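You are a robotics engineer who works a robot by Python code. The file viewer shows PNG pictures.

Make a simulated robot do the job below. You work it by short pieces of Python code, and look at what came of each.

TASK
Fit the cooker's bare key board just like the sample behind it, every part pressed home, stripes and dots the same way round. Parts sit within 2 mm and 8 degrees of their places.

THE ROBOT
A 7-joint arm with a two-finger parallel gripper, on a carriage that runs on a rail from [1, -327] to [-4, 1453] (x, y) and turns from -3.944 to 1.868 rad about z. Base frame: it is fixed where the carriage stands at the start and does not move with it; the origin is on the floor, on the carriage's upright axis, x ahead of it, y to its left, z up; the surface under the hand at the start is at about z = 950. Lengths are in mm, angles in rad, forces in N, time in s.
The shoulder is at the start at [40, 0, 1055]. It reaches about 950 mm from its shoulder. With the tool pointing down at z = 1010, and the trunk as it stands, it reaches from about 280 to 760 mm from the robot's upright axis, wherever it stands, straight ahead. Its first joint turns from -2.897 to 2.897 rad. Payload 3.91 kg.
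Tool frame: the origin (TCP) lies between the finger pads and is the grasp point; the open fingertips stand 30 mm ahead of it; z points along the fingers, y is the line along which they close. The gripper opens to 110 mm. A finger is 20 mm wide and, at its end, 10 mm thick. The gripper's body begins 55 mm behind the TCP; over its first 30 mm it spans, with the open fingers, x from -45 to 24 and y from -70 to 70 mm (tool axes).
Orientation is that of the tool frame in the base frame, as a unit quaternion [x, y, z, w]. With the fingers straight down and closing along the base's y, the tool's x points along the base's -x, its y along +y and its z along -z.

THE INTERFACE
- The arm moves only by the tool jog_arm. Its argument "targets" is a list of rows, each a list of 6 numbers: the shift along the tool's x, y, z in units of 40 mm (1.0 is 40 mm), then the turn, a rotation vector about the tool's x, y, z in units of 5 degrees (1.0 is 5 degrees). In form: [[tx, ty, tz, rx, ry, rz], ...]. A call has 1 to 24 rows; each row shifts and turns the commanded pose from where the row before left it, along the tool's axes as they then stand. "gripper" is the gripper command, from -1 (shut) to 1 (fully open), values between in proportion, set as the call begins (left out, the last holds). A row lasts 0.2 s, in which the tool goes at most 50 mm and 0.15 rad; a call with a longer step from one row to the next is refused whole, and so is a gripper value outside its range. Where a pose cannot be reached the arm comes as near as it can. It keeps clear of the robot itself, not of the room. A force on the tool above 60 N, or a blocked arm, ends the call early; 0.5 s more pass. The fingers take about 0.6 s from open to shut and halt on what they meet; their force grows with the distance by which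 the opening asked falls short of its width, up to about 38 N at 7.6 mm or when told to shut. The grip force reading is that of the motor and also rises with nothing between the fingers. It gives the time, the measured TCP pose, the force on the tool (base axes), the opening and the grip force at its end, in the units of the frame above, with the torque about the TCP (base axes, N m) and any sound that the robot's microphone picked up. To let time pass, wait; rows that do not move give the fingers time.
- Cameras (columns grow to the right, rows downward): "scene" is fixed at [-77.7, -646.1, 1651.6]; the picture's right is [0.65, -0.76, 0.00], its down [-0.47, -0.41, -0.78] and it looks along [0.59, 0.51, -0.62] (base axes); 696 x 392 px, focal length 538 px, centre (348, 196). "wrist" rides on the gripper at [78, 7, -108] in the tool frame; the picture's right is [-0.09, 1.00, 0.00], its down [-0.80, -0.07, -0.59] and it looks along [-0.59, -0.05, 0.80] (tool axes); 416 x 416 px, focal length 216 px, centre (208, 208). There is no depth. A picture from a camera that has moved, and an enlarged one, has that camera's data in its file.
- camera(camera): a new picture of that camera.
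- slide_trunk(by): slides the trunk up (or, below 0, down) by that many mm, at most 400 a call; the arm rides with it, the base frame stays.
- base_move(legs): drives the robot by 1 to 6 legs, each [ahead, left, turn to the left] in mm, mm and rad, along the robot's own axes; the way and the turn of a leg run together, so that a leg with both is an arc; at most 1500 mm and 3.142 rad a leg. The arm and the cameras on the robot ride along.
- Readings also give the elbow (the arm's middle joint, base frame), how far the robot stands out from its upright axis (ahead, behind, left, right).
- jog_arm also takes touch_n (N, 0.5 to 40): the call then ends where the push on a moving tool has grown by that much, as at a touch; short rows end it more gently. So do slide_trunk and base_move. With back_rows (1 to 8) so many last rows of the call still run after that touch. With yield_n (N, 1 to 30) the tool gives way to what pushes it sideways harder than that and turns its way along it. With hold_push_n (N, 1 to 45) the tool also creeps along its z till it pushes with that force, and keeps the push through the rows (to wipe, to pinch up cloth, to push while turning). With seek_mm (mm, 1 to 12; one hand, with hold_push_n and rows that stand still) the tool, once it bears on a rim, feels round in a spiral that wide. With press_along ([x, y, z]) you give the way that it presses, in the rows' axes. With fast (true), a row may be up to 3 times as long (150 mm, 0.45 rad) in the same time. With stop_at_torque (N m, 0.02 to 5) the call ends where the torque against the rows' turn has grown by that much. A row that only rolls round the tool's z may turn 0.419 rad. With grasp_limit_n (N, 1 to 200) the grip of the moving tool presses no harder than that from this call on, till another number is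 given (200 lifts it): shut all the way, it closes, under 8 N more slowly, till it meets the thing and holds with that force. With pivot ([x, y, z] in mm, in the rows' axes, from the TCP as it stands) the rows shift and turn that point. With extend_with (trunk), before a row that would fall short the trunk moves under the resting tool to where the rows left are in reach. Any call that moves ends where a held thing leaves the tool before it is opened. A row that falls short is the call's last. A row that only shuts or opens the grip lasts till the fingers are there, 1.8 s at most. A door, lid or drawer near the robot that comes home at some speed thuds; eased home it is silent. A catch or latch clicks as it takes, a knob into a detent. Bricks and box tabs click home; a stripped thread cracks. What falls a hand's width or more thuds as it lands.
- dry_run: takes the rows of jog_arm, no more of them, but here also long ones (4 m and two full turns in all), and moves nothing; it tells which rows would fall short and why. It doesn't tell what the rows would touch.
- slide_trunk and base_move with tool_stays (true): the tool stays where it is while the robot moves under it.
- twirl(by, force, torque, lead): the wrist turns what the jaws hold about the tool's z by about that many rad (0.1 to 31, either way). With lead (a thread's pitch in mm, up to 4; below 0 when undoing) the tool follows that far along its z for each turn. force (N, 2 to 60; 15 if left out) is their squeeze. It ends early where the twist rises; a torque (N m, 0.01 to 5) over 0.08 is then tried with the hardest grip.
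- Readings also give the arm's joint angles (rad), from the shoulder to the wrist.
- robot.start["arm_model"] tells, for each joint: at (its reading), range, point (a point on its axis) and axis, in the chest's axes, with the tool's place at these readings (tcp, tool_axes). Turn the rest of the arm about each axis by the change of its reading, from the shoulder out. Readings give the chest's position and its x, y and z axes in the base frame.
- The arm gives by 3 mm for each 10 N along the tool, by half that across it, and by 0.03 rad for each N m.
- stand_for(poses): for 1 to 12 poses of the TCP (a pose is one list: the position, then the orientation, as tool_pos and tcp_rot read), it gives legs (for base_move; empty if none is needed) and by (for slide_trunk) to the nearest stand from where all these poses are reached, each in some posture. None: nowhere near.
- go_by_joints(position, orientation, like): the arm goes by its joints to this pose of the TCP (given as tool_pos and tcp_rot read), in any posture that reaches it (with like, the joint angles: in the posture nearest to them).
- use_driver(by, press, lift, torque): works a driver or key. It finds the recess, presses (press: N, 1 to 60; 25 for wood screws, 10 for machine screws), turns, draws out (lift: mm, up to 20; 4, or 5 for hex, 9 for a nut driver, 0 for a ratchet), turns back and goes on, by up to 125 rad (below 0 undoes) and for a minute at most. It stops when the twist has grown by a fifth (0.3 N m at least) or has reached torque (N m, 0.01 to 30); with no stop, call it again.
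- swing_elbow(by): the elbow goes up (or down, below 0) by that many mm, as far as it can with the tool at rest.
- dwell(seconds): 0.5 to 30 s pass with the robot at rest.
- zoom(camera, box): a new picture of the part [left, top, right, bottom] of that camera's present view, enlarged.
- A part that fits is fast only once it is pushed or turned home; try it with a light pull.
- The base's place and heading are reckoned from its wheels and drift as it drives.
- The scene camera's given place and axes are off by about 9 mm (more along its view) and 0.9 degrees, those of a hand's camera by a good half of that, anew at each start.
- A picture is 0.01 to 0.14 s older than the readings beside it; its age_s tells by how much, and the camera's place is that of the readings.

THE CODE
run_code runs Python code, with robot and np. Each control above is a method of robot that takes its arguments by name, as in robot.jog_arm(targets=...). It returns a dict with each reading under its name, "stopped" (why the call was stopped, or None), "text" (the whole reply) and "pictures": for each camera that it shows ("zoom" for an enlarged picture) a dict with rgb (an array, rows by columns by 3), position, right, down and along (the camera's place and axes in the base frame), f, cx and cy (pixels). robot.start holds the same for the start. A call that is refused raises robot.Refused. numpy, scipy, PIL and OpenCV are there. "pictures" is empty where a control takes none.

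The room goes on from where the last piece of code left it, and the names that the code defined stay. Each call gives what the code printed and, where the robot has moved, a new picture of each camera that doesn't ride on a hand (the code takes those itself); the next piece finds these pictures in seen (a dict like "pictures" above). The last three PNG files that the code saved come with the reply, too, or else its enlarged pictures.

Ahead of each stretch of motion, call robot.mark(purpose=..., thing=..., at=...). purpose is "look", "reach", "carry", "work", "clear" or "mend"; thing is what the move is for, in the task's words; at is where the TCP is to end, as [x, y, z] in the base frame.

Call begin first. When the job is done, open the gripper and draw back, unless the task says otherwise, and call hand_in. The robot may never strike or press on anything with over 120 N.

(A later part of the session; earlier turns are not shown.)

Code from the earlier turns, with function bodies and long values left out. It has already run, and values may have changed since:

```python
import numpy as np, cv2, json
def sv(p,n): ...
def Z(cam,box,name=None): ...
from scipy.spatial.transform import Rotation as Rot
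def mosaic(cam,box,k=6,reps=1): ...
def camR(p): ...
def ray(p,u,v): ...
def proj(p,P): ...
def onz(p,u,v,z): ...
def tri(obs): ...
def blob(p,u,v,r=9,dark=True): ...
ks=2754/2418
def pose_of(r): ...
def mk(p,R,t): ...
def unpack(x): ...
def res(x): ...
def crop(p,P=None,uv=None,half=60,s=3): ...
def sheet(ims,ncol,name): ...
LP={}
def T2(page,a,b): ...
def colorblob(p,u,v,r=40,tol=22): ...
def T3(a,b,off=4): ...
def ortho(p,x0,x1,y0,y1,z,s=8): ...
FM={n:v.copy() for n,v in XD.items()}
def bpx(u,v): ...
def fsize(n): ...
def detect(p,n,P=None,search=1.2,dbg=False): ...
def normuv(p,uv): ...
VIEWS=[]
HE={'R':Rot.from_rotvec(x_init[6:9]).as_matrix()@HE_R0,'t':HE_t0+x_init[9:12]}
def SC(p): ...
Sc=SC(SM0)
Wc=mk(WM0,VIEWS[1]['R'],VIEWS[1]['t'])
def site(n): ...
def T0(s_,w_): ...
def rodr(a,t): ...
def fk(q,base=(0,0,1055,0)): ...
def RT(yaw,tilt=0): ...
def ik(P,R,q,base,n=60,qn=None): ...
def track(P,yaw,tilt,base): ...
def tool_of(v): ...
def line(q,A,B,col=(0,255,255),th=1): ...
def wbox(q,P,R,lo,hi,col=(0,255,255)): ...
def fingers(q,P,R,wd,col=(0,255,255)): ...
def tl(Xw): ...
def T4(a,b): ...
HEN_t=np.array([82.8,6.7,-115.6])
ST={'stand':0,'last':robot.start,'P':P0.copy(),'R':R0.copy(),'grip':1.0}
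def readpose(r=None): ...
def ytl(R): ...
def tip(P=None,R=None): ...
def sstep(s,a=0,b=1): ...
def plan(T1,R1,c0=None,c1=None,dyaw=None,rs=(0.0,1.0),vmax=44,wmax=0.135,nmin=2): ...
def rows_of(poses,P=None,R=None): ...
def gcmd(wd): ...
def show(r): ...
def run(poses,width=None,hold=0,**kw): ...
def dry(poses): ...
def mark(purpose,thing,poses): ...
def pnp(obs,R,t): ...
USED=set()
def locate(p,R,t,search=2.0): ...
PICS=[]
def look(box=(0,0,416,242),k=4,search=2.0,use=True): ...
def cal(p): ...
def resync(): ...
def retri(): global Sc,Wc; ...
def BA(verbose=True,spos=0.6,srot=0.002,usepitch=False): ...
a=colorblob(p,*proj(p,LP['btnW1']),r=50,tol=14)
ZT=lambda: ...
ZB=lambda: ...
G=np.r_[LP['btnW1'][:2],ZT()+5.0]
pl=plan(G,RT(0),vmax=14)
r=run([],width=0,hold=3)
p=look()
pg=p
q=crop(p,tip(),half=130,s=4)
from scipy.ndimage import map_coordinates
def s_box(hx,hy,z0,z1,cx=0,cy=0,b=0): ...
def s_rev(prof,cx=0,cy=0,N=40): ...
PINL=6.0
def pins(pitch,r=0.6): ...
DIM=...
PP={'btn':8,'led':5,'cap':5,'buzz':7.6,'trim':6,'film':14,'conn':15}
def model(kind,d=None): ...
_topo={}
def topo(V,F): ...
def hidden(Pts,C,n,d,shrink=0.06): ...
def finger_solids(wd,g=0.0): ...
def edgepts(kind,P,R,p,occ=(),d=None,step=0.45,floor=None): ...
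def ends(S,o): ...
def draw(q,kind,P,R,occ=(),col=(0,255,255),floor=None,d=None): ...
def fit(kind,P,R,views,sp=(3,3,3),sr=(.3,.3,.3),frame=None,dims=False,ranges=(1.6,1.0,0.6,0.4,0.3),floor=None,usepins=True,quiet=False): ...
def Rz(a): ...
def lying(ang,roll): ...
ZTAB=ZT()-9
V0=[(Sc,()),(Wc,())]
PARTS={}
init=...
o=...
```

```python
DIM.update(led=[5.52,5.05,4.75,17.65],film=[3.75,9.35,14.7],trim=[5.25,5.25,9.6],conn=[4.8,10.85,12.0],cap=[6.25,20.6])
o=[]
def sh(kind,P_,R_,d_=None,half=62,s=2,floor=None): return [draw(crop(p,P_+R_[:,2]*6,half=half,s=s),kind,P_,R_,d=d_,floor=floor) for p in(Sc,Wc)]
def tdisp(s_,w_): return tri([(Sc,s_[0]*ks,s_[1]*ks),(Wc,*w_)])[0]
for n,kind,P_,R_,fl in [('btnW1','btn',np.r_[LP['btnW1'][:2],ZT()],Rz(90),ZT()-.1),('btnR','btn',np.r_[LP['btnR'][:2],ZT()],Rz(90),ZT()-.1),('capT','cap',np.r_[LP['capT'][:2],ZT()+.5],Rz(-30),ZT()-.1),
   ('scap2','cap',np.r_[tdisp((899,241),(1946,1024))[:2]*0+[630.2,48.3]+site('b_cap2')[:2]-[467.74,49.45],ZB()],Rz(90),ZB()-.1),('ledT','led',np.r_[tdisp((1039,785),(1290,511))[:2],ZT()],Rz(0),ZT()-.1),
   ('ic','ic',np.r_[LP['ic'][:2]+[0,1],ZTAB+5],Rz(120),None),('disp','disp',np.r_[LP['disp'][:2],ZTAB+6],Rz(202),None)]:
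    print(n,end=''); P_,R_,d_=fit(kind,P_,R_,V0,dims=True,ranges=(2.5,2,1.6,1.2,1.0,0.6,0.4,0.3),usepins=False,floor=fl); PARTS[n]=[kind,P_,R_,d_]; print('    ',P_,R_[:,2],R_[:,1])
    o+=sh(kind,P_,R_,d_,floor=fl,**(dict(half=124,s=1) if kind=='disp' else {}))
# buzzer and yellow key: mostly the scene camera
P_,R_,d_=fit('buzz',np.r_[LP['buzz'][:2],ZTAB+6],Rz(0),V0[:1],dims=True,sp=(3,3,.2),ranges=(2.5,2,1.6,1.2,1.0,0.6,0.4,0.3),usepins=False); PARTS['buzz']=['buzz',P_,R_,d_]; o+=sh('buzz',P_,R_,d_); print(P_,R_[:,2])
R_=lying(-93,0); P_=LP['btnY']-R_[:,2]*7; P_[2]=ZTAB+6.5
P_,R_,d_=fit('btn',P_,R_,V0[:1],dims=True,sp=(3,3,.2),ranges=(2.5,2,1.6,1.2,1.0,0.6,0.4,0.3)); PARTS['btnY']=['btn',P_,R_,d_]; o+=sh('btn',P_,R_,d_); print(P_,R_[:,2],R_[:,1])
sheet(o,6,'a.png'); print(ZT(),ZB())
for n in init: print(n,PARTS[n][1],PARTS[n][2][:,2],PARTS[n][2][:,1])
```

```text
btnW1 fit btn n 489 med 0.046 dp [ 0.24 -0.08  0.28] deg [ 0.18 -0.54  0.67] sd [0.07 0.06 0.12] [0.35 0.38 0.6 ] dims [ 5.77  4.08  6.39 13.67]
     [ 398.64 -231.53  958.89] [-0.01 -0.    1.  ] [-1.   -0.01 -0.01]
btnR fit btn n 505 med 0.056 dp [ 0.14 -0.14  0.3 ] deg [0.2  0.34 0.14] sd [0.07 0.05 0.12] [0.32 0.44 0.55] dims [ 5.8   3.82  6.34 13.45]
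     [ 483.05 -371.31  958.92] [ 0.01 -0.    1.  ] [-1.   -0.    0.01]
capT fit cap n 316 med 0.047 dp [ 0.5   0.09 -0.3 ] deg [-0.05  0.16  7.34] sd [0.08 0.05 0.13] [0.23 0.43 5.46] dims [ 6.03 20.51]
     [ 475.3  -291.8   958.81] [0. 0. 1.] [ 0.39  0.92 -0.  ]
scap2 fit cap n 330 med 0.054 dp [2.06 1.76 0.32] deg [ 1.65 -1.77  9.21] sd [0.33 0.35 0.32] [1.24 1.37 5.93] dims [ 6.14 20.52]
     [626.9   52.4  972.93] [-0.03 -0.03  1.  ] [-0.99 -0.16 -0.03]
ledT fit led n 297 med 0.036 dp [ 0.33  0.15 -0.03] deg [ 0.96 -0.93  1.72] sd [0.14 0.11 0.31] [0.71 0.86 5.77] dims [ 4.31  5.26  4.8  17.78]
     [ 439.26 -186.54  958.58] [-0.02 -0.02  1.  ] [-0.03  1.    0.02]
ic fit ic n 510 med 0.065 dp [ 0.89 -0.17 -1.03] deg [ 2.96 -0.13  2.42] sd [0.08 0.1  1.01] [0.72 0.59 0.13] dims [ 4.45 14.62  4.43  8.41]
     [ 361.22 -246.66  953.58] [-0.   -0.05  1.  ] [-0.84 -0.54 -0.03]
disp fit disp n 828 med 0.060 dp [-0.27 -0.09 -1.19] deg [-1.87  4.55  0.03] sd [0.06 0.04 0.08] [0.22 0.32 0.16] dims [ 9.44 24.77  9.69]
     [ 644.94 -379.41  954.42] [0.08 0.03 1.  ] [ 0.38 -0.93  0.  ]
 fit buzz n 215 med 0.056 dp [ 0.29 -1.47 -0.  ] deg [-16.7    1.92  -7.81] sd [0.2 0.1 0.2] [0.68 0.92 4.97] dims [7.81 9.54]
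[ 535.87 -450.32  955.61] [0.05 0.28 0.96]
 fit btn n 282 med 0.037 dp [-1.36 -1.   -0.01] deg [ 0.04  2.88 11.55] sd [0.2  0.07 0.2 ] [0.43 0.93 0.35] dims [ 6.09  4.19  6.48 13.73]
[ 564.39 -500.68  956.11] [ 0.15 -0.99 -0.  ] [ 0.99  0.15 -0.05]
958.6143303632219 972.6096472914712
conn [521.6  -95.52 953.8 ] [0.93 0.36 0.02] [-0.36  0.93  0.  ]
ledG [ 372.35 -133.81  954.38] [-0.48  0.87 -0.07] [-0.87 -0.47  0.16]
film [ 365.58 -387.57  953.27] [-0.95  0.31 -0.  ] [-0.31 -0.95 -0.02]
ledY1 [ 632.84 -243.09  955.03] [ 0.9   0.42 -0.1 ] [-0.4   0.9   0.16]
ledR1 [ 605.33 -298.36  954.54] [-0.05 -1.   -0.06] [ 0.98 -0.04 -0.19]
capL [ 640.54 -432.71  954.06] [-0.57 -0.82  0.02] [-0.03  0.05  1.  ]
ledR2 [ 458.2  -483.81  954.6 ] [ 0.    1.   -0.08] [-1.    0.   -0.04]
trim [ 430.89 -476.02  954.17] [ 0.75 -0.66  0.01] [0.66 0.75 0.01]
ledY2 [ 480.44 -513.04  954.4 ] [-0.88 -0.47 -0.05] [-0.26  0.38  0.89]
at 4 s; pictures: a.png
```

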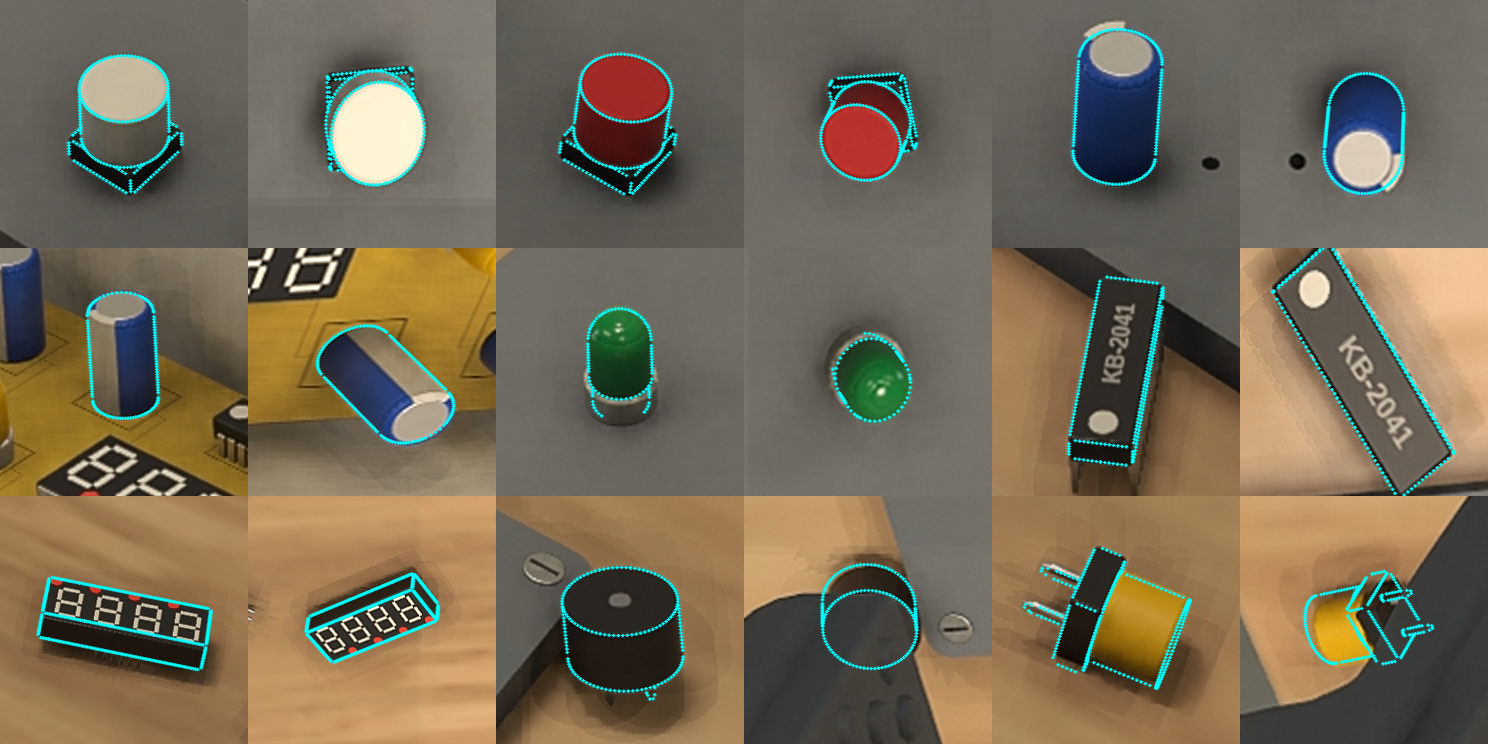

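```python
DIM.update(btn=[5.9,4.0,6.38,13.85],cap=[6.1,20.5],buzz=[7.85,9.6],ic=[4.45,14.6,4.4,8.4],disp=[9.45,24.8,9.7])
def occ_hand(wd=None,g=0.4): return [(ST['P'],ST['R'],finger_solids((ST['last']['gripper_width'] if wd is None else wd)-0.6,g))]
Pw,Rw,_=fit('btn',np.r_[LP['btnW1'][:2],ZT()],Rz(90),[(pg,occ_hand())],sp=(1,1,.05),sr=(.01,.01,.03),ranges=(1,.6,.4,.3),usepins=False,floor=ZT()-.1)
print(Pw)
HELD={'kind':'btn','P':ST['R'].T@(Pw-ST['P']),'R':ST['R'].T@Rw}; print(HELD)
o=[draw(crop(pg,Pw+[0,0,7],half=70,s=4),'btn',Pw,Rw,occ_hand(),floor=ZT())]
pl=plan(tip()+[0,0,32],RT(0),vmax=16); mark('carry','white key',pl); r=run(pl,hold=2)
def closeup(reps=1):
    c=proj(dict(position=HE['t'],right=HE['R'][:,0],down=HE['R'][:,1],along=HE['R'][:,2],f=216.04,cx=208,cy=208),HELD['P']+HELD['R']@[0,0,5])
    p=mosaic('wrist',[c[0]-34,c[1]-34,c[0]+34,c[1]+34],reps=reps); return mk(p,ST['R']@HE['R'],ST['P']+ST['R']@HE['t'])
def held_world(): return ST['P']+ST['R']@HELD['P'],ST['R']@HELD['R']
def refit(p,sp=(1,1,.1),sr=(.03,.03,.03),usepins=True,extra=(),frame=None,ranges=(1,.6,.4,.3),floor=None):
    Pw,Rw=held_world(); Pw,Rw,_=fit(HELD['kind'],Pw,Rw,[(p,occ_hand())]+[(e,occ_hand()) for e in extra],sp=sp,sr=sr,frame=ST['R'] if frame is None else frame,ranges=ranges,usepins=usepins,floor=floor)
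    HELD['P'],HELD['R']=ST['R'].T@(Pw-ST['P']),ST['R'].T@Rw
    return draw(crop(p,Pw+Rw[:,2]*5,half=int(p['f']/np.linalg.norm(Pw-p['position'])*(30 if HELD['kind']=='disp' else 17))//2*2,s=(2 if HELD['kind']=='disp' else 2.5 if p['f']>1000 else 4)),HELD['kind'],Pw,Rw,occ_hand(),floor=floor)
p=look(); pc=closeup(); o.append(refit(pc)); print(HELD)
o.append(crop(p,np.r_[LP['btnW1'][:2],ZT()],half=70,s=4))
sheet(o,3,'a.png')
```

```text
fit btn n 100 med 0.040 dp [ 0.46  0.05 -0.  ] deg [ 0.01 -0.19 -0.19] sd [0.07 0.13 0.05] [0.54 0.43 1.03]
[ 398.86 -231.39  958.61]
{'kind': 'btn', 'P': array([-1.05, -0.6 , 35.29]), 'R': array([[-0.  ,  1.  ,  0.01],
       [ 1.  ,  0.  ,  0.  ],
       [ 0.  ,  0.01, -1.  ]])}
t 5.5 stop: None | F [-0.7, 0.4, -0.4] T [-0.01, 0.0, -0.03] w 11.6 ff 38.2 q [0.853, 0.216, 0.309, 2.016, -0.072, 0.918, -0.508]
   > mean force: [-0.08, 0.2, -0.08]
   > joints allow a turn about the tool's z of: [3.665, -3.491]
   tip [ 397.84 -230.81  995.91] read-cmd [-0.64 -0.29  0.49] mrad [ 6. -8.  2.]
look: 28 feats rms 0.013 rej 0 sd [0.05 0.03 0.03] | seen-cmd tip [-0.94 -0.01 -0.25] mrad [ 2.75 -5.97  0.27] | seen-read [-0.48  0.19 -0.75]
 fit btn n 112 med 0.035 dp [-0.04 -0.11  0.01] deg [ 0.49 -0.23 -0.27] sd [0.09 0.13 0.1 ] [0.78 0.52 1.06]
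{'kind': 'btn', 'P': array([-1.08, -0.71, 35.29]), 'R': array([[ 0.  ,  1.  ,  0.01],
       [ 1.  , -0.  ,  0.01],
       [ 0.01,  0.01, -1.  ]])}
at 6 s; pictures: scene, a.png
```

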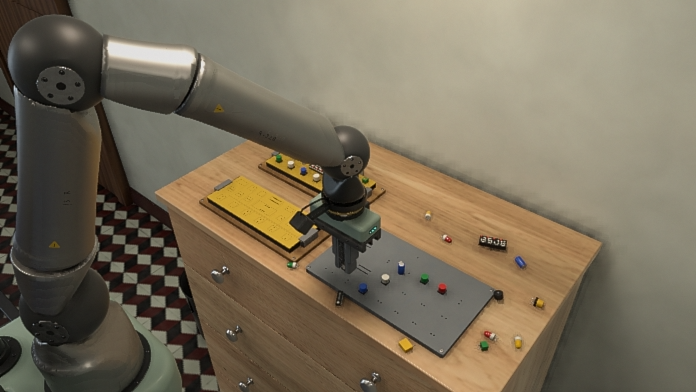

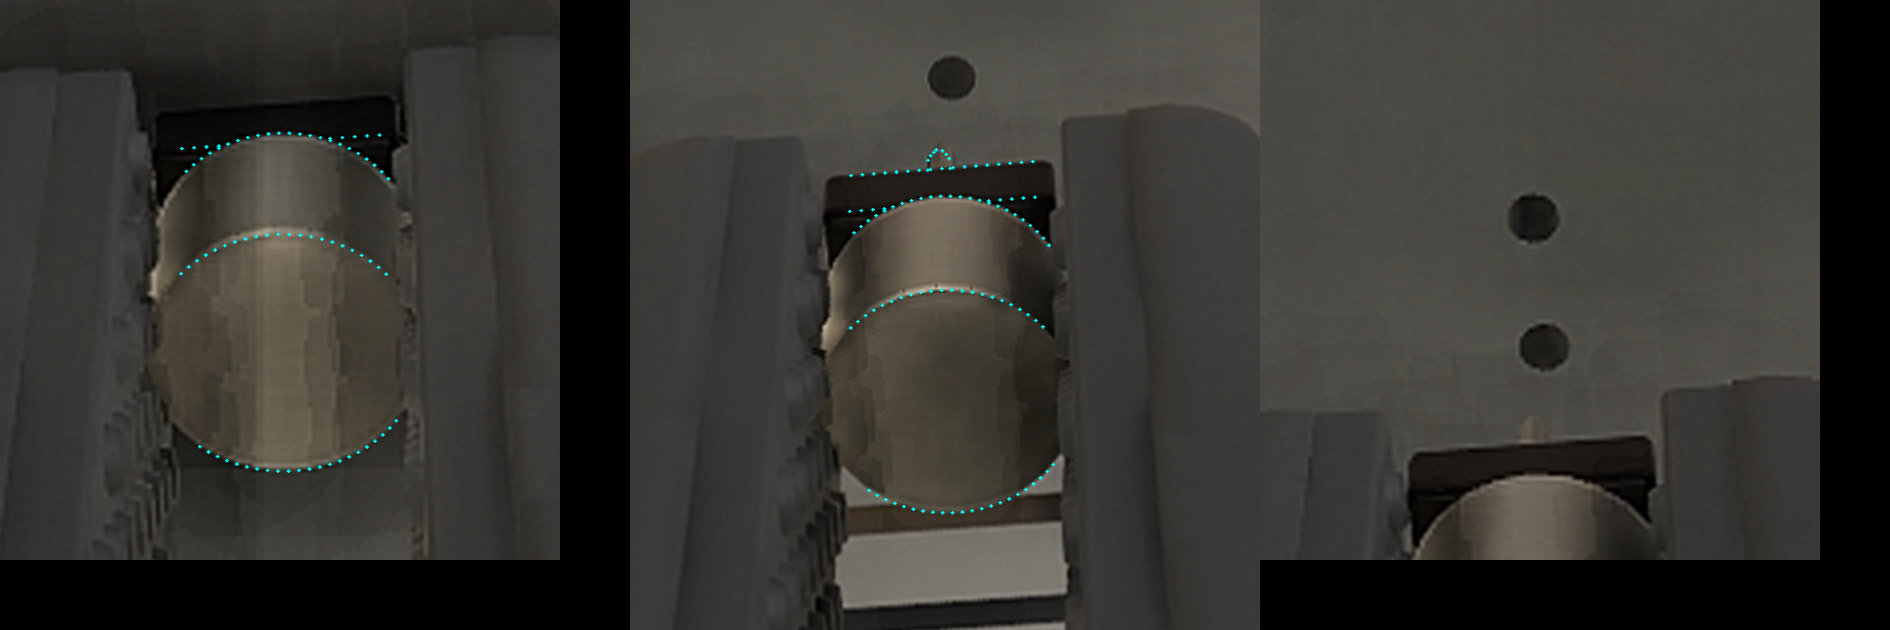

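```python
CMD={'P':ST['P']+np.array([0.4,-0.3,0.0]),'R':Rot.from_rotvec([-0.002,0,0]).as_matrix()@ST['R']}
_plan=plan
def plan(T1,R1,rel=False,**kw):
    Ps,Rs=ST['P'],ST['R']; T1=np.asarray(T1,float)
    if rel: T1=T1+tip(CMD['P'],CMD['R'])-tip(Ps,Rs); R1=CMD['R']@Rs.T@R1 if rel!='pos' else R1
    ST['P'],ST['R']=CMD['P'],CMD['R']
    try: return _plan(T1,R1,**kw)
    finally: ST['P'],ST['R']=Ps,Rs
def rows_of(poses):
    P,R=CMD['P'],CMD['R']; rows=[]
    for p,r in poses:
        rows.append([float(v) for v in np.r_[R.T@(p-P)/40,Rot.from_matrix(R.T@r).as_rotvec()/np.radians(5)]]); P,R=p,r
    return rows
def show(r):
    print('t %.1f'%r['clock'],'stop:',r['stopped'],'| F',r.get('mean force',r['ft_force']),'T',r['torque'],'w',r['gripper_width'],'ff',r['finger_force'],'q',np.round(r['joint angles'],2))
    std={'clock','tool_pos','tcp_rot','ft_force','torque','gripper_width','finger_force','joint angles','elbow','trunk travel left (down, up)','robot x, y, heading','stands out','chest position','chest axes','mean force',"joints allow a turn about the tool's z of"}
    for l in r['text'].split('\n'):
        if l.split(':')[0] not in std: print('   >',l)
def run(poses,width=None,hold=0,**kw):
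    rows=rows_of(poses)+[[0.]*6]*hold
    if width is not None: kw['gripper']=gcmd(width)
    nch=int(np.ceil(len(rows)/24)); k=int(np.ceil(len(rows)/nch))
    for i in range(0,len(rows),k):
        r=robot.jog_arm(targets=rows[i:i+k],**kw); ST['last']=r
        if r['stopped']: break
    show(r)
    if r['stopped'] or 'hold_push_n' in kw: CMD['P'],CMD['R']=readpose(); ST['P'],ST['R']=readpose(); ST['rebase']=True
    elif poses: CMD['P'],CMD['R']=poses[-1]; ST['P'],ST['R']=poses[-1]; ST['rebase']=False
    return r
def look(box=(0,0,416,242),k=4,search=2.0,use=True):
    p=mosaic('wrist',box,k=k); Pr,Rr=readpose()
    R,t=Rr@HE['R'],Pr+Rr@HE['t']
    R,t,obs,inf=locate(p,R,t,search)
    Pq,Rq=pose_of(ST['last'])
    v=dict(kind='wrist',obs=obs,R=R,t=t,P=Pq,Rt=Rq,stand=ST['stand'],q=ST['last']['joint angles'],cmd=(CMD['P'].copy(),CMD['R'].copy()),skip=(not use) or any(np.allclose(u['P'],Pq) for u in VIEWS[1:])); VIEWS.append(v)
    p['view']=v; PICS.append(p)
    if len(PICS)>12: PICS.pop(0)
    if len(obs)>=3:
        Pt,Rt=tool_of(v); er=Rot.from_matrix(Rt@CMD['R'].T).as_rotvec()
        print('look: %d feats rms %.3f rej %d'%(len(obs),inf[0],inf[2]),'sd',inf[1][3:],'| tip',tip(Pt,Rt),'seen-cmd',tip(Pt,Rt)-tip(CMD['P'],CMD['R']),'mrad',(1e3*er).round(1),'| seen-read',Pt-Pr)
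        ST['P'],ST['R']=Pt,Rt; g=1.0 if ST.get('rebase') else 0.2; ST['rebase']=False
        CMD['P']=CMD['P']+g*(Pt-CMD['P']); CMD['R']=Rot.from_rotvec(g*er).as_matrix()@CMD['R']
    else:
        print('look: too few features',len(obs)); ST['P'],ST['R']=(CMD['P']+Pr)/2,Rot.from_rotvec(0.5*Rot.from_matrix(Rr@CMD['R'].T).as_rotvec()).as_matrix()@CMD['R']
        v['R'],v['t']=ST['R']@HE['R'],ST['P']+ST['R']@HE['t']
    return mk(p,v['R'],v['t'])
def goalR(n,flip=0):
    d=FM[n+'b']-FM[n+'a']; a=np.degrees(np.arctan2(d[1],d[0])); a0=round(a/90)*90
    b=FM['b_btn1a']-FM['b_btn6a']; yb=np.degrees(np.arctan2(b[1],b[0]))-90
    return Rz(a0+yb-90+(90 if 'S' in n else 0)+flip)
def tool_for(Pw,Rw):
    R=Rw@HELD['R'].T; P=Pw-R@HELD['P']; return P+30*R[:,2],R
def nearflip(n):
    Rw=held_world()[1]; return 0 if goalR(n)[:,1]@Rw[:,1]>0 else 180
GO=dict(n='b_btn4'); GO['flip']=nearflip('b_btn4')
def above(h,level=True):
    return tool_for(site(GO['n'])+[0,0,h],goalR(GO['n'],GO['flip']))
def err():
    Pw,Rw=held_world(); Rg=goalR(GO['n'],GO['flip']); e=Pw-Rw[:,2]*PINL-site(GO['n'])
    print('  pin tips - holes',e,'base h %.2f'%(Pw[2]-ZB()),'tilt/yaw deg',np.degrees(Rot.from_matrix(Rw@Rg.T).as_rotvec())); return e
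T,R_=above(8.5); print(T,ytl(R_))
pl=plan(T,R_,c0=[0,30,25],c1=[0,0,35]); mark('carry','white key',pl); r=run(pl,hold=2)
p=look(); pc=closeup(); q=refit(pc); err(); sv(q,'a.png')
```

```text
[400.63  -5.58 986.42] (np.float64(0.03050666377814516), np.float64(0.7556577639619795), np.float64(0.6751026704426454))
t 7.7 stop: None | F [0.26, 0.19, -0.07] T [-0.02, 0.02, -0.01] w 11.6 ff 38.0 q [ 0.51  0.09  0.51  2.22 -0.04  0.86  0.02]
look: 31 feats rms 0.020 rej 0 sd [0.05 0.03 0.03] | tip [400.12  -5.22 987.09] seen-cmd [-0.51  0.36  0.67] mrad [ 1.4 -2.8 -1.9] | seen-read [ 0.73  0.19 -0.01]
 fit btn n 114 med 0.035 dp [-0.02 -0.04  0.  ] deg [ 0.26  0.1  -0.  ] sd [0.09 0.13 0.1 ] [0.75 0.52 1.08]
  pin tips - holes [-0.47  0.31  3.16] base h 9.16 tilt/yaw deg [-0.17 -0.06 -0.1 ]
at 8 s; pictures: scene, a.png
```

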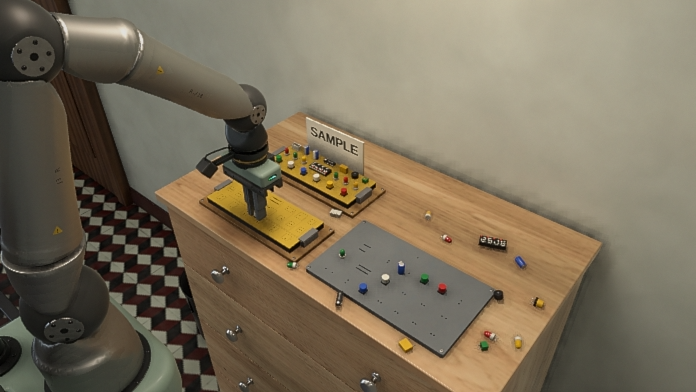

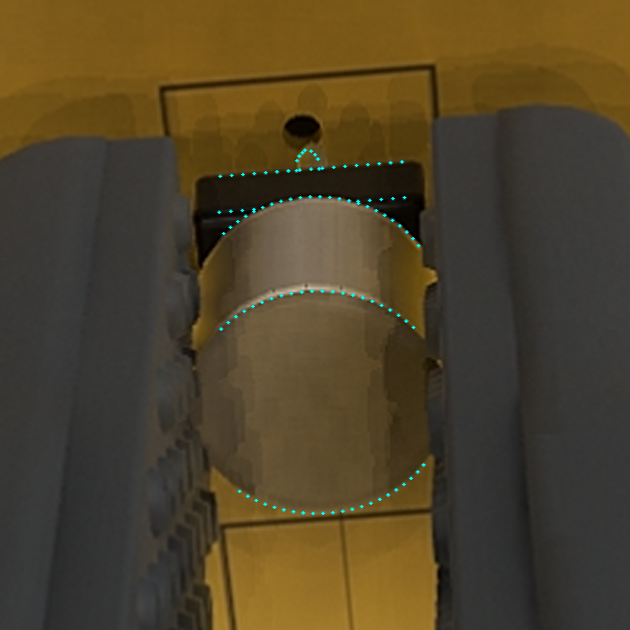

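```python
def relposes(hs,dxy=(0,0),rot=False):
    """poses that bring the held part to these heights over its place, from what was last seen"""
    Pw,Rw=held_world(); Rg=goalR(GO['n'],GO['flip']); dR=Rg@Rw.T if rot else np.eye(3)
    pt=Pw-Rw[:,2]*PINL; out=[]
    for h in hs:
        tg=site(GO['n'])+[dxy[0],dxy[1],h-PINL]
        Pn=tg+dR@(ST['P']-pt); out.append((CMD['P']+Pn-ST['P'],dR@CMD['R']))
    return out
pl=relposes([7.2,6.4,5.4,4.4,3.4,2.4,1.4,0.4,-0.4]); mark('carry','white key',pl); r=run(pl,touch_n=4)
p=look(); pc=closeup(); q=refit(pc,sp=(1,1,.3),floor=ZB()); err(); sv(q,'a.png')
```

```text
t 9.5 stop: stopped in row 6: the force on the tool changed by as much as was asked; the commanded pose now lies on the row's line, as far along as the tool got | F [-0.7, 0.2, -1.3] T [0.01, 0.01, -0.01] w 11.6 ff 38.2 q [ 0.51  0.1   0.51  2.22 -0.04  0.85  0.03]
   > stopped in row 6: the force on the tool changed by as much as was asked; the commanded pose now lies on the row's line, as far along as the tool got
look: 31 feats rms 0.021 rej 0 sd [0.05 0.03 0.03] | tip [401.28  -5.82 982.41] seen-cmd [1.32 0.4  0.11] mrad [-2.7  1.9  0.7] | seen-read [1.38 0.48 0.11]
 fit btn n 105 med 0.026 dp [-0.04  0.12  0.04] deg [-0.48 -0.11  0.06] sd [0.16 0.18 0.28] [1.03 0.54 1.07]
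  pin tips - holes [ 0.75 -0.13 -1.55] base h 4.45 tilt/yaw deg [ 0.31 -0.19 -0.18]
at 10 s; pictures: scene, a.png
```

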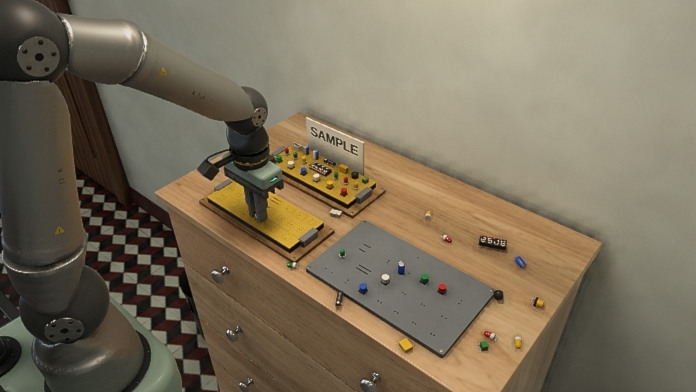

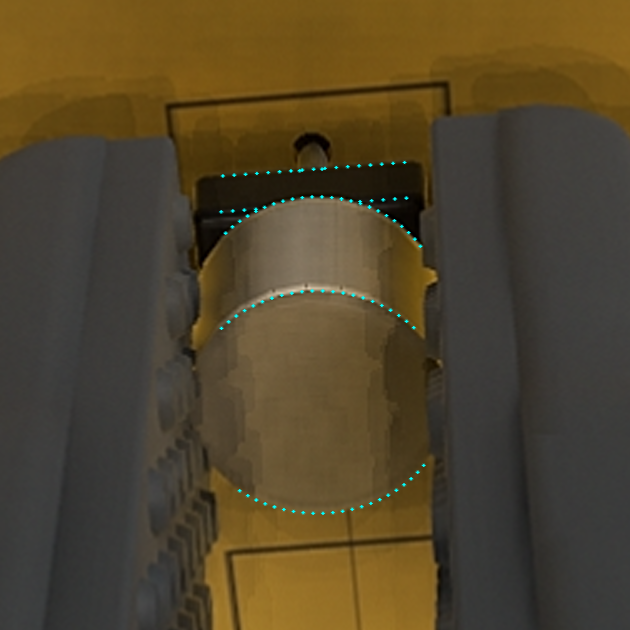

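```python
pl=relposes([4.2,3.5,2.7,1.9,1.1,0.3,-0.5,-1.3],dxy=(0.25,0)); mark('work','white key',pl); r=run(pl,touch_n=10,hold=2)
p=look(); pc=closeup(); q=refit(pc,sp=(1,1,.3),floor=ZB()); err(); sv(q,'a.png')
```

```text
t 11.7 stop: None | F [0.74, 1.3, 5.29] T [0.02, 0.0, 0.0] w 11.6 ff 38.1 q [ 0.51  0.11  0.51  2.22 -0.05  0.84  0.04]
   > heard: snap
look: 27 feats rms 0.019 rej 0 sd [0.05 0.05 0.04] | tip [400.98  -5.77 978.81] seen-cmd [ 0.2  -0.07  2.14] mrad [-3.7  3.1 -0.3] | seen-read [ 0.97 -0.26 -1.3 ]
 fit btn n 103 med 0.027 dp [-0.02  0.03  0.05] deg [-0.29 -0.    0.04] sd [0.16 0.2  0.28] [1.08 0.54 1.07]
  pin tips - holes [ 0.43 -0.05 -5.21] base h 0.79 tilt/yaw deg [ 0.39 -0.02 -0.24]
at 12 s; pictures: scene, a.png
```

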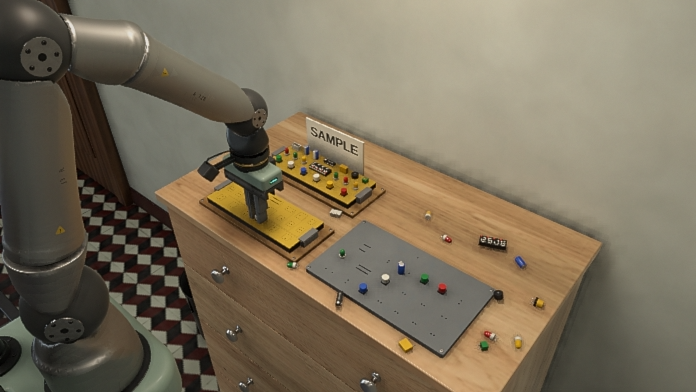

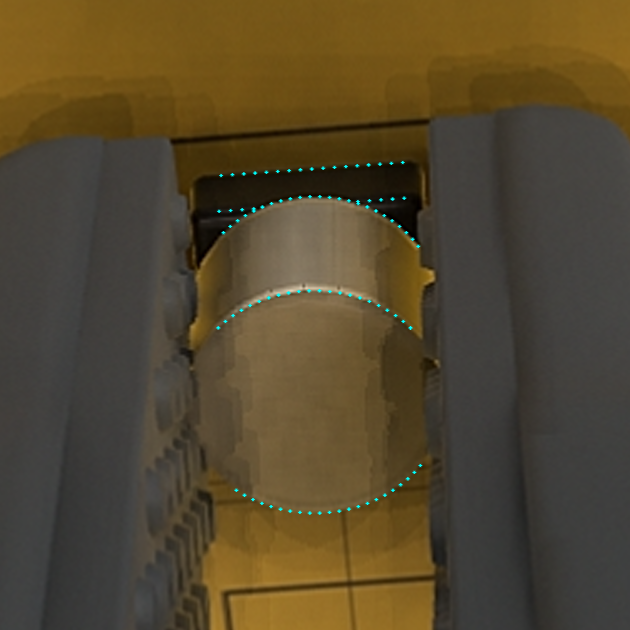

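```python
def down(ds): return [(CMD['P']-[0,0,d],CMD['R']) for d in ds]
pl=down([1,2,3]); mark('work','white key',pl); r=run(pl,hold=3)
p=look(use=False); pc=closeup(); q=refit(pc,sp=(1,1,.3),floor=ZB()); err(); sv(q,'a.png')
```

```text
t 13.0 stop: None | F [-0.85, 0.37, 10.54] T [0.04, 0.0, -0.01] w 11.6 ff 37.6 q [ 0.5   0.11  0.51  2.22 -0.06  0.84  0.04]
look: 25 feats rms 0.023 rej 0 sd [0.06 0.05 0.04] | tip [401.04  -5.75 977.78] seen-cmd [ 0.22 -0.04  3.69] mrad [-4.   1.9  0.3] | seen-read [ 0.41 -0.91 -0.12]
 fit btn n 80 med 0.031 dp [-0.07  0.04  0.05] deg [-0.31 -0.2   0.25] sd [0.2  0.2  0.28] [1.13 0.77 1.51]
  pin tips - holes [ 0.59  0.03 -6.28] base h -0.28 tilt/yaw deg [ 0.64 -0.26 -0.46]
at 13 s; pictures: scene, a.png
```

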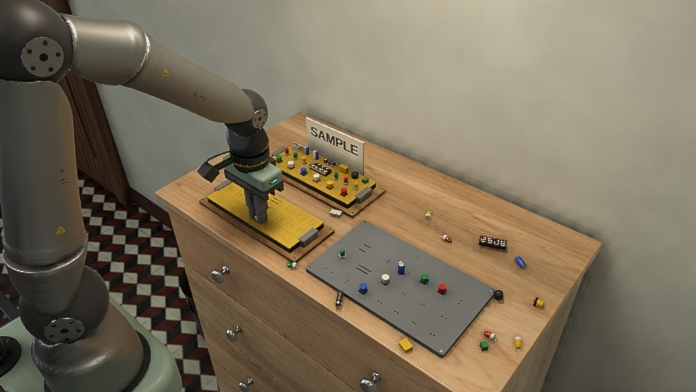

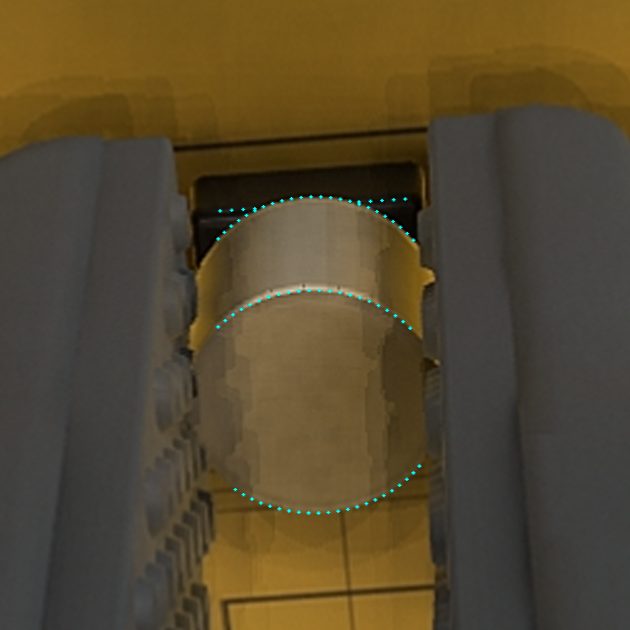

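```python
USED|={'b_btn4a','b_btn4b'}
def release(thing,wd,up=3.0):
    pl=down([-up]); mark('clear',thing,pl); return run(pl,width=wd,hold=1)
release('white key',24)
pl=plan(LP['btnB']+[0,0,6],RT(0),c0=[0,0,55],c1=[0,0,60]); mark('reach','blue key',pl); r=run(pl,hold=2)
p=look(); BA(); retri(); resync(); p=cal(p)
def scene_at(P,half=30,reps=1):
    c=proj(mk(dict(f=538.5,cx=348,cy=196),VIEWS[0]['R'],VIEWS[0]['t']),P)
    return SC(mosaic('scene',[c[0]-half,c[1]-min(half,31),c[0]+half,c[1]+min(half,31)],reps=reps))
def seat(n,kind,flip=0,pic=None):
    s_=scene_at(site(n)+[0,0,7],reps=2); vs=[(s_,())]+([(pic,occ_hand())] if pic is not None else [])
    Pw,Rw,_=fit(kind,site(n),goalR(n,flip),vs,sp=(.15,.15,2),sr=(.02,.02,.03),usepins=False,ranges=(1.6,1,.6,.4,.3),floor=ZB()-.5)
    return draw(crop(s_,Pw+[0,0,7],half=50 if kind!='disp' else 100,s=4 if kind!='disp' else 2),kind,Pw,Rw,floor=ZB()-.5)
o=[seat('b_btn4','btn')]
Pw,Rw,_=fit('btn',np.r_[LP['btnB'][:2],ZT()],Rz(90),[(p,occ_hand()),(Sc,()),(Wc,())],sp=(1,1,.5),sr=(.01,.01,.05),ranges=(1,.6,.4,.3),usepins=False,floor=ZT()-.1); print(Pw,ZT())
o.append(draw(crop(p,Pw+[0,0,7],half=66,s=3),'btn',Pw,Rw,occ_hand(),floor=ZT()-.1)); sheet(o,2,'a.png')
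```

```text
t 13.5 stop: None | F [-0.1, 0.2, 0.3] T [-0.01, -0.03, 0.02] w 24.4 ff 0.0 q [ 0.5   0.11  0.51  2.22 -0.06  0.83  0.04]
t 15.9 stop: None | F [-0.01, 0.07, -0.48] T [0.0, 0.03, 0.02] w 24.4 ff 0.0 q [ 0.82  0.3   0.21  1.96 -0.07  0.9  -0.58]
look: 18 feats rms 0.015 rej 0 sd [0.06 0.04 0.05] | tip [ 398.74 -267.87  976.9 ] seen-cmd [ 0.21  0.   -1.65] mrad [3.5 1.8 0.7] | seen-read [ 0.3   0.82 -0.7 ]
6 wrist 31 rms 0.008 seen-read [0.43 0.25 0.43] mrad [-0.18  1.73  0.59]
7 wrist 27 rms 0.006 seen-read [ 0.03 -0.49 -0.97] mrad [-1.81 -1.11  0.23]
8 wrist 18 rms 0.007 seen-read [ 0.34  0.67 -0.34] mrad [ 0.01 -0.25  0.64]
it 3 HE t [  82.76    6.8  -115.58] sd [0.99 0.99 0.99] rot mrad [ 10.18  -2.78 -10.23] sd [0.71 0.73 1.86] z [959.04 973.02] [1.07 1.06] scale 0.9976 []
 fit btn n 253 med 0.075 dp [ 0.02 -0.    0.56] deg [ 1.83 -0.72 -0.98] sd [0.11 0.13 0.16] [0.6  0.49 0.87]
 fit btn n 688 med 0.076 dp [ 0.25 -0.05  0.13] deg [ 0.14 -0.57  0.31] sd [0.05 0.05 0.08] [0.27 0.26 0.5 ]
[ 398.8  -268.06  959.17] 959.0404710969372
at 16 s; pictures: scene, a.png
```

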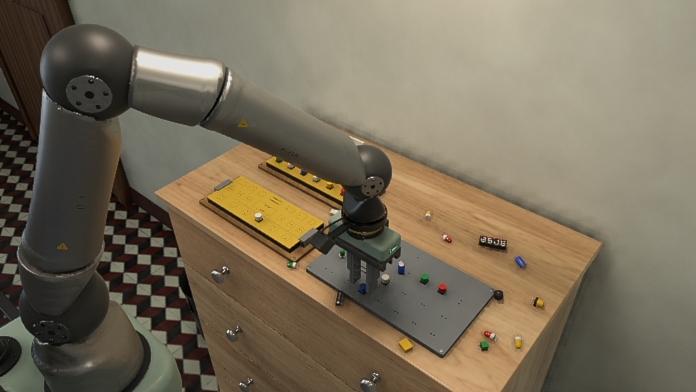

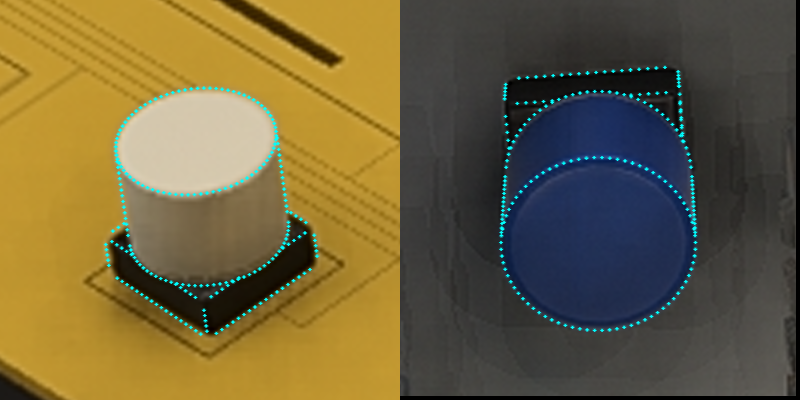

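```python
def reBA(v=False):
    a=tool_of(VIEWS[-1]); BA(verbose=v); retri(); b=tool_of(VIEWS[-1])
    dR=b[1]@a[1].T
    for S_ in(ST,CMD): S_['P']=S_['P']+b[0]-a[0]; S_['R']=dR@S_['R']
HEN_t[1]=7.4; reBA()
def grab(thing,T,R_,kind,Pw,Rw,width=0,floor=None,sp=(1,1,.05),sr=(.01,.01,.03),rel='pos',c0=None,c1=None,usepins=False,**kw):
    pl=plan(T,R_,vmax=12,rel=rel,c0=c0,c1=c1); mark('reach',thing,pl); r=run(pl,hold=1)
    r=run([],width=width,hold=3,**kw)
    p=look(); HELD.update(kind=kind,P=ST['R'].T@(Pw-ST['P']),R=ST['R'].T@Rw)
    q=refit(closeup(),sp=sp,sr=sr,frame=np.eye(3),usepins=usepins,floor=floor,ranges=(1.5,1,.6,.4,.3)); print(' held at',HELD['P']); return q
Pw=np.r_[LP['btnB'][:2]+[0.25,0],ZT()]
q1=grab('blue key',Pw+[0,0,5],RT(0),'btn',Pw,Rz(90),floor=ZT()-.1)
GO=dict(n='b_btn3'); GO['flip']=nearflip(GO['n'])
T,R_=above(9); pl=plan(T,R_,c0=[0,0,65],c1=[0,0,60]); mark('carry','blue key',pl); r=run(pl,hold=2)
p=look(); q2=refit(closeup()); err()
Pw,Rw,_=fit('btn',site('b_btn4'),goalR('b_btn4'),[(p,occ_hand())],sp=(1,1,2),sr=(.02,.02,.03),usepins=False,ranges=(1.6,1,.6,.4,.3),floor=ZB()-.5)
q3=draw(crop(p,Pw+[0,0,7],half=70,s=4),'btn',Pw,Rw,occ_hand(),floor=ZB()-.5); pw4=p
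sheet([q1,q2,q3],3,'a.png')
```

```text
it 1 HE t [  82.76    7.49 -115.58] sd [0.99 0.99 0.99] rot mrad [ 10.18  -2.78 -10.24] sd [0.71 0.73 1.86] z [959.05 973.03] [1.07 1.06] scale 0.9976 []
t 16.8 stop: None | F [-0.5, 0.1, 0.7] T [0.0, 0.02, -0.04] w 24.4 ff 0.1 q [ 0.82  0.31  0.2   1.98 -0.08  0.87 -0.57]
t 17.8 stop: None | F [-0.06, -0.07, 0.05] T [0.03, -0.02, -0.02] w 11.7 ff 37.4 q [ 0.82  0.31  0.2   1.98 -0.08  0.87 -0.57]
look: 16 feats rms 0.012 rej 0 sd [0.07 0.05 0.05] | tip [ 398.11 -266.99  964.26] seen-cmd [-0.48  0.25 -0.74] mrad [6.1 1.9 0.6] | seen-read [-0.33  1.13 -0.24]
 fit btn n 98 med 0.028 dp [ 0.13  0.37 -0.  ] deg [ 0.   -0.2   0.13] sd [0.07 0.13 0.05] [0.55 0.44 1.03]
 held at [-0.83  0.01 35.21]
t 20.3 stop: None | F [-0.04, 0.33, -0.19] T [-0.01, 0.0, 0.02] w 11.7 ff 37.9 q [ 0.38  0.09  0.48  2.22 -0.04  0.86  0.12]
look: 29 feats rms 0.013 rej 0 sd [0.05 0.05 0.04] | tip [397.87  31.34 986.41] seen-cmd [-1.75 -0.77 -0.83] mrad [2.2 2.8 4.8] | seen-read [-0.98 -0.2   0.61]
 fit btn n 114 med 0.061 dp [-0.07  0.11  0.01] deg [-0.42 -0.56 -0.02] sd [0.1  0.14 0.1 ] [0.85 0.59 1.08]
  pin tips - holes [-1.66 -0.58  2.16] base h 8.16 tilt/yaw deg [ 0.55 -0.39  0.29]
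 fit btn n 260 med 0.056 dp [ 0.55 -0.12 -0.16] deg [-0.04 -1.18 -0.19] sd [0.27 0.14 0.53] [0.4  0.53 0.69]
at 20 s; pictures: scene, a.png
```

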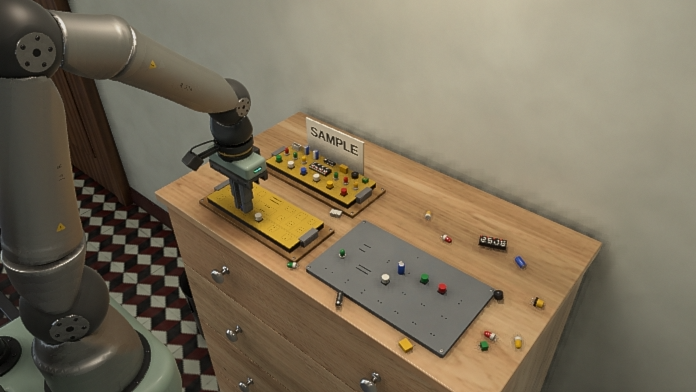

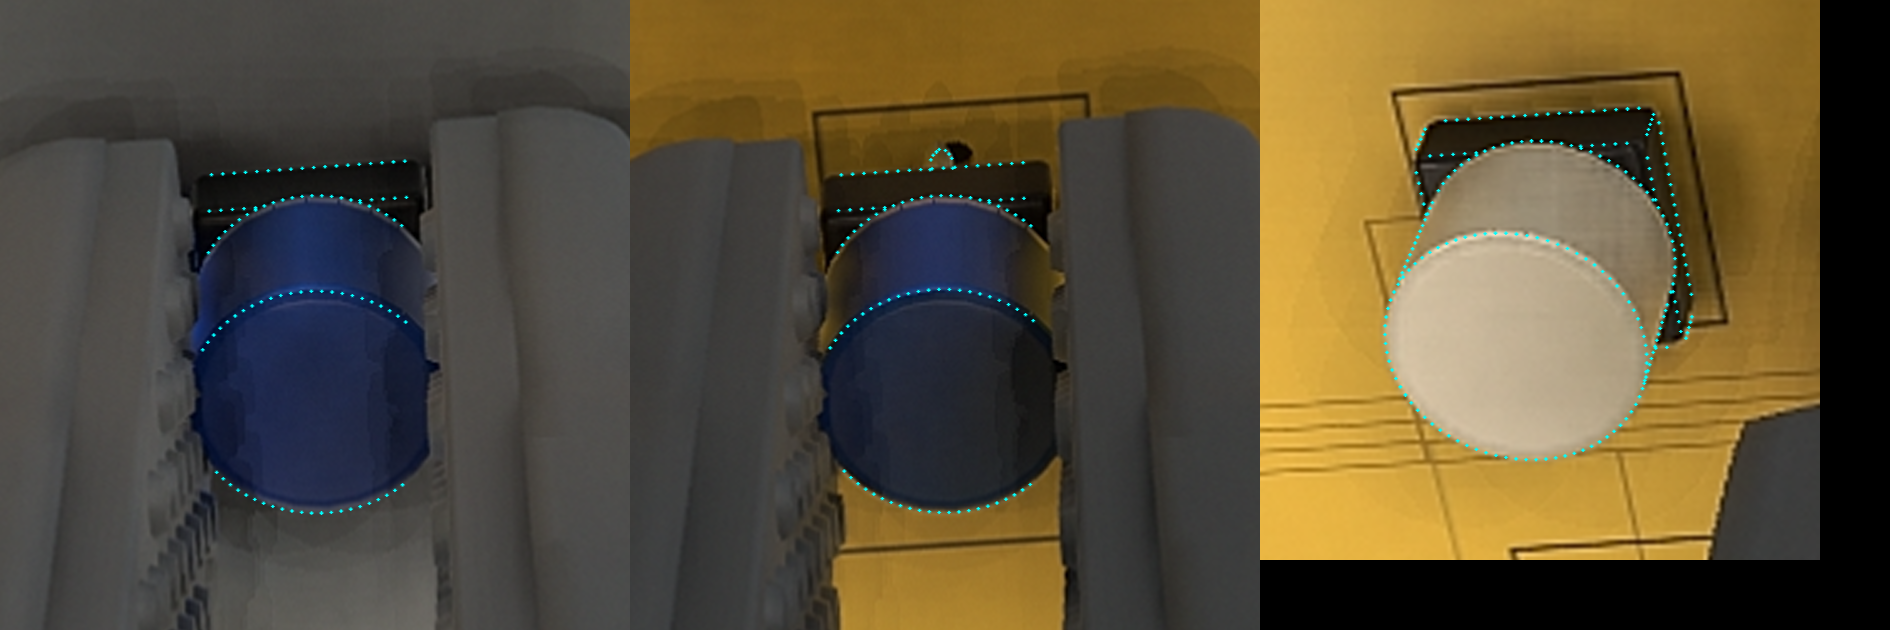

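```python
def step(h,gain=0.8,rot=False,hold=2,thing=None,sp=(1,1,.1),sr=(.02,.02,.02),**kw):
    e=held_world()[0]-held_world()[1][:,2]*PINL-site(GO['n'])
    pl=relposes([h],dxy=e[:2]*(1-gain),rot=rot); mark('carry',thing or GO['thing'],pl); r=run(pl,hold=hold,**kw)
    p=look(); q=refit(closeup(),sp=sp,sr=sr); err(); return q
GO['thing']='blue key'
q=step(6.7)
```

```text
t 21.0 stop: None | F [0.18, 0.51, -0.07] T [0.01, 0.0, -0.03] w 11.7 ff 37.7 q [ 0.38  0.09  0.48  2.22 -0.04  0.85  0.13]
look: 28 feats rms 0.016 rej 0 sd [0.05 0.05 0.04] | tip [399.73  32.07 985.01] seen-cmd [-0.87 -0.34 -0.61] mrad [2.2 0.9 3.4] | seen-read [-1.26 -0.58 -0.99]
 fit btn n 115 med 0.064 dp [-0.02  0.06  0.01] deg [-0.31 -0.11 -0.08] sd [0.09 0.11 0.1 ] [0.65 0.54 0.88]
  pin tips - holes [0.25 0.25 0.75] base h 6.75 tilt/yaw deg [ 0.89 -0.58  0.33]
at 21 s; pictures: scene, 334_zoom.png, 335_zoom.png, 336_zoom.png
```

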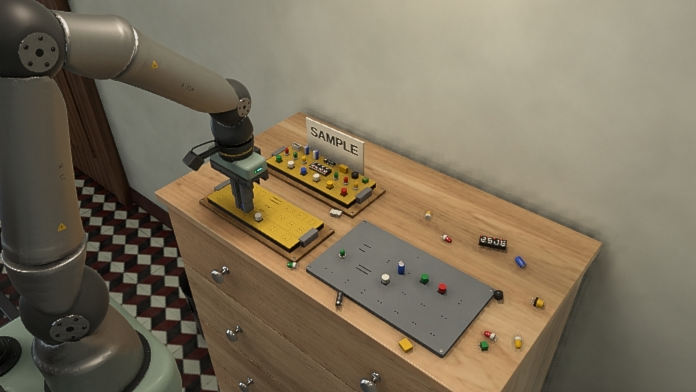

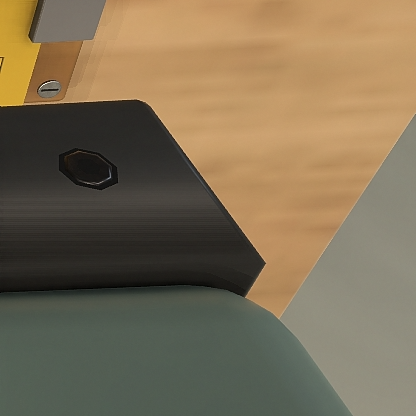

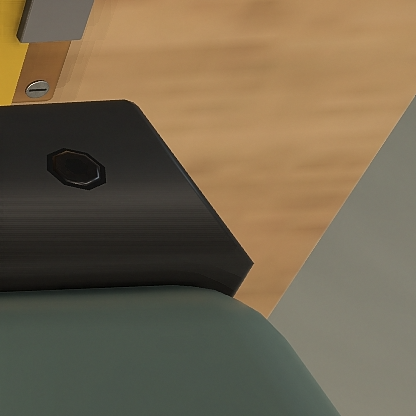

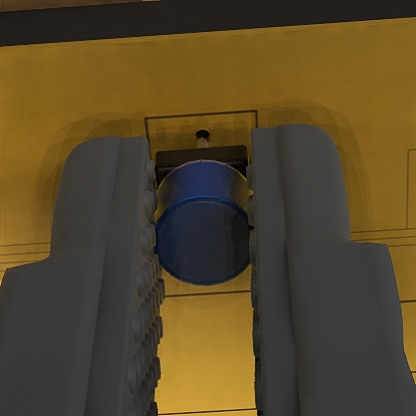

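```python
def refit(p,sp=(1,1,.1),sr=(.02,.02,.02),usepins=True,extra=(),frame=None,ranges=(1,.6,.4,.3),floor=None,keep=False):
    P_,R_=HELD.get('P0',HELD['P']),HELD.get('R0',HELD['R'])
    Pw,Rw=ST['P']+ST['R']@P_,ST['R']@R_
    Pw,Rw,_=fit(HELD['kind'],Pw,Rw,[(p,occ_hand())]+[(e,occ_hand()) for e in extra],sp=sp,sr=sr,frame=ST['R'] if frame is None else frame,ranges=ranges,usepins=usepins,floor=floor)
    HELD['P'],HELD['R']=ST['R'].T@(Pw-ST['P']),ST['R'].T@Rw
    if keep or 'P0' not in HELD: HELD['P0'],HELD['R0']=HELD['P'],HELD['R']
    return draw(crop(p,Pw+Rw[:,2]*5,half=int(p['f']/np.linalg.norm(Pw-p['position'])*(30 if HELD['kind']=='disp' else 17))//2*2,s=(1 if HELD['kind']=='disp' else 2 if p['f']>1000 else 3)),HELD['kind'],Pw,Rw,occ_hand(),floor=floor)
def insert(dxy=(0,0),h1=2.2,touch=6):
    h0=held_world()[0][2]-ZB(); hs=np.linspace(h0,h1,int(np.ceil((h0-h1)/0.9))+1)[1:]
    pl=relposes(hs,dxy=dxy); mark('work',GO['thing'],pl); r=run(pl,touch_n=touch); return r
def press(d,touch=16,n=None):
    pl=down(np.linspace(0,d,(n or int(np.ceil(d/1.3)))+1)[1:]); mark('work',GO['thing'],pl); return run(pl,touch_n=touch,hold=2)
def check(sp=(1,1,.3),**kw):
    p=look(use=False); q=refit(closeup(),sp=sp,floor=ZB(),**kw); err(); return q
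r=insert(dxy=(-0.1,0))
if not r['stopped']: r=press(6.0)
sv(check(),'a.png')
```

```text
t 22.6 stop: None | F [-0.3, -0.8, 4.5] T [0.02, 0.01, -0.03] w 11.7 ff 37.4 q [ 0.37  0.1   0.48  2.22 -0.05  0.84  0.13]
t 24.2 stop: None | F [0.62, 2.12, 9.12] T [0.07, -0.03, -0.03] w 11.7 ff 37.9 q [ 0.37  0.11  0.48  2.22 -0.05  0.83  0.13]
   > heard: snap
look: 23 feats rms 0.018 rej 0 sd [0.06 0.06 0.05] | tip [399.98  32.05 978.02] seen-cmd [-0.09 -0.06  3.07] mrad [ 2.9 -1.9  2.3] | seen-read [-0.69 -0.65  0.41]
 fit btn n 81 med 0.083 dp [-0.07 -0.05  0.08] deg [-0.03 -0.25  0.13] sd [0.2  0.18 0.29] [0.93 0.77 1.08]
  pin tips - holes [ 0.63  0.19 -6.33] base h -0.33 tilt/yaw deg [ 0.98 -0.98  0.18]
at 24 s; pictures: scene, a.png
```

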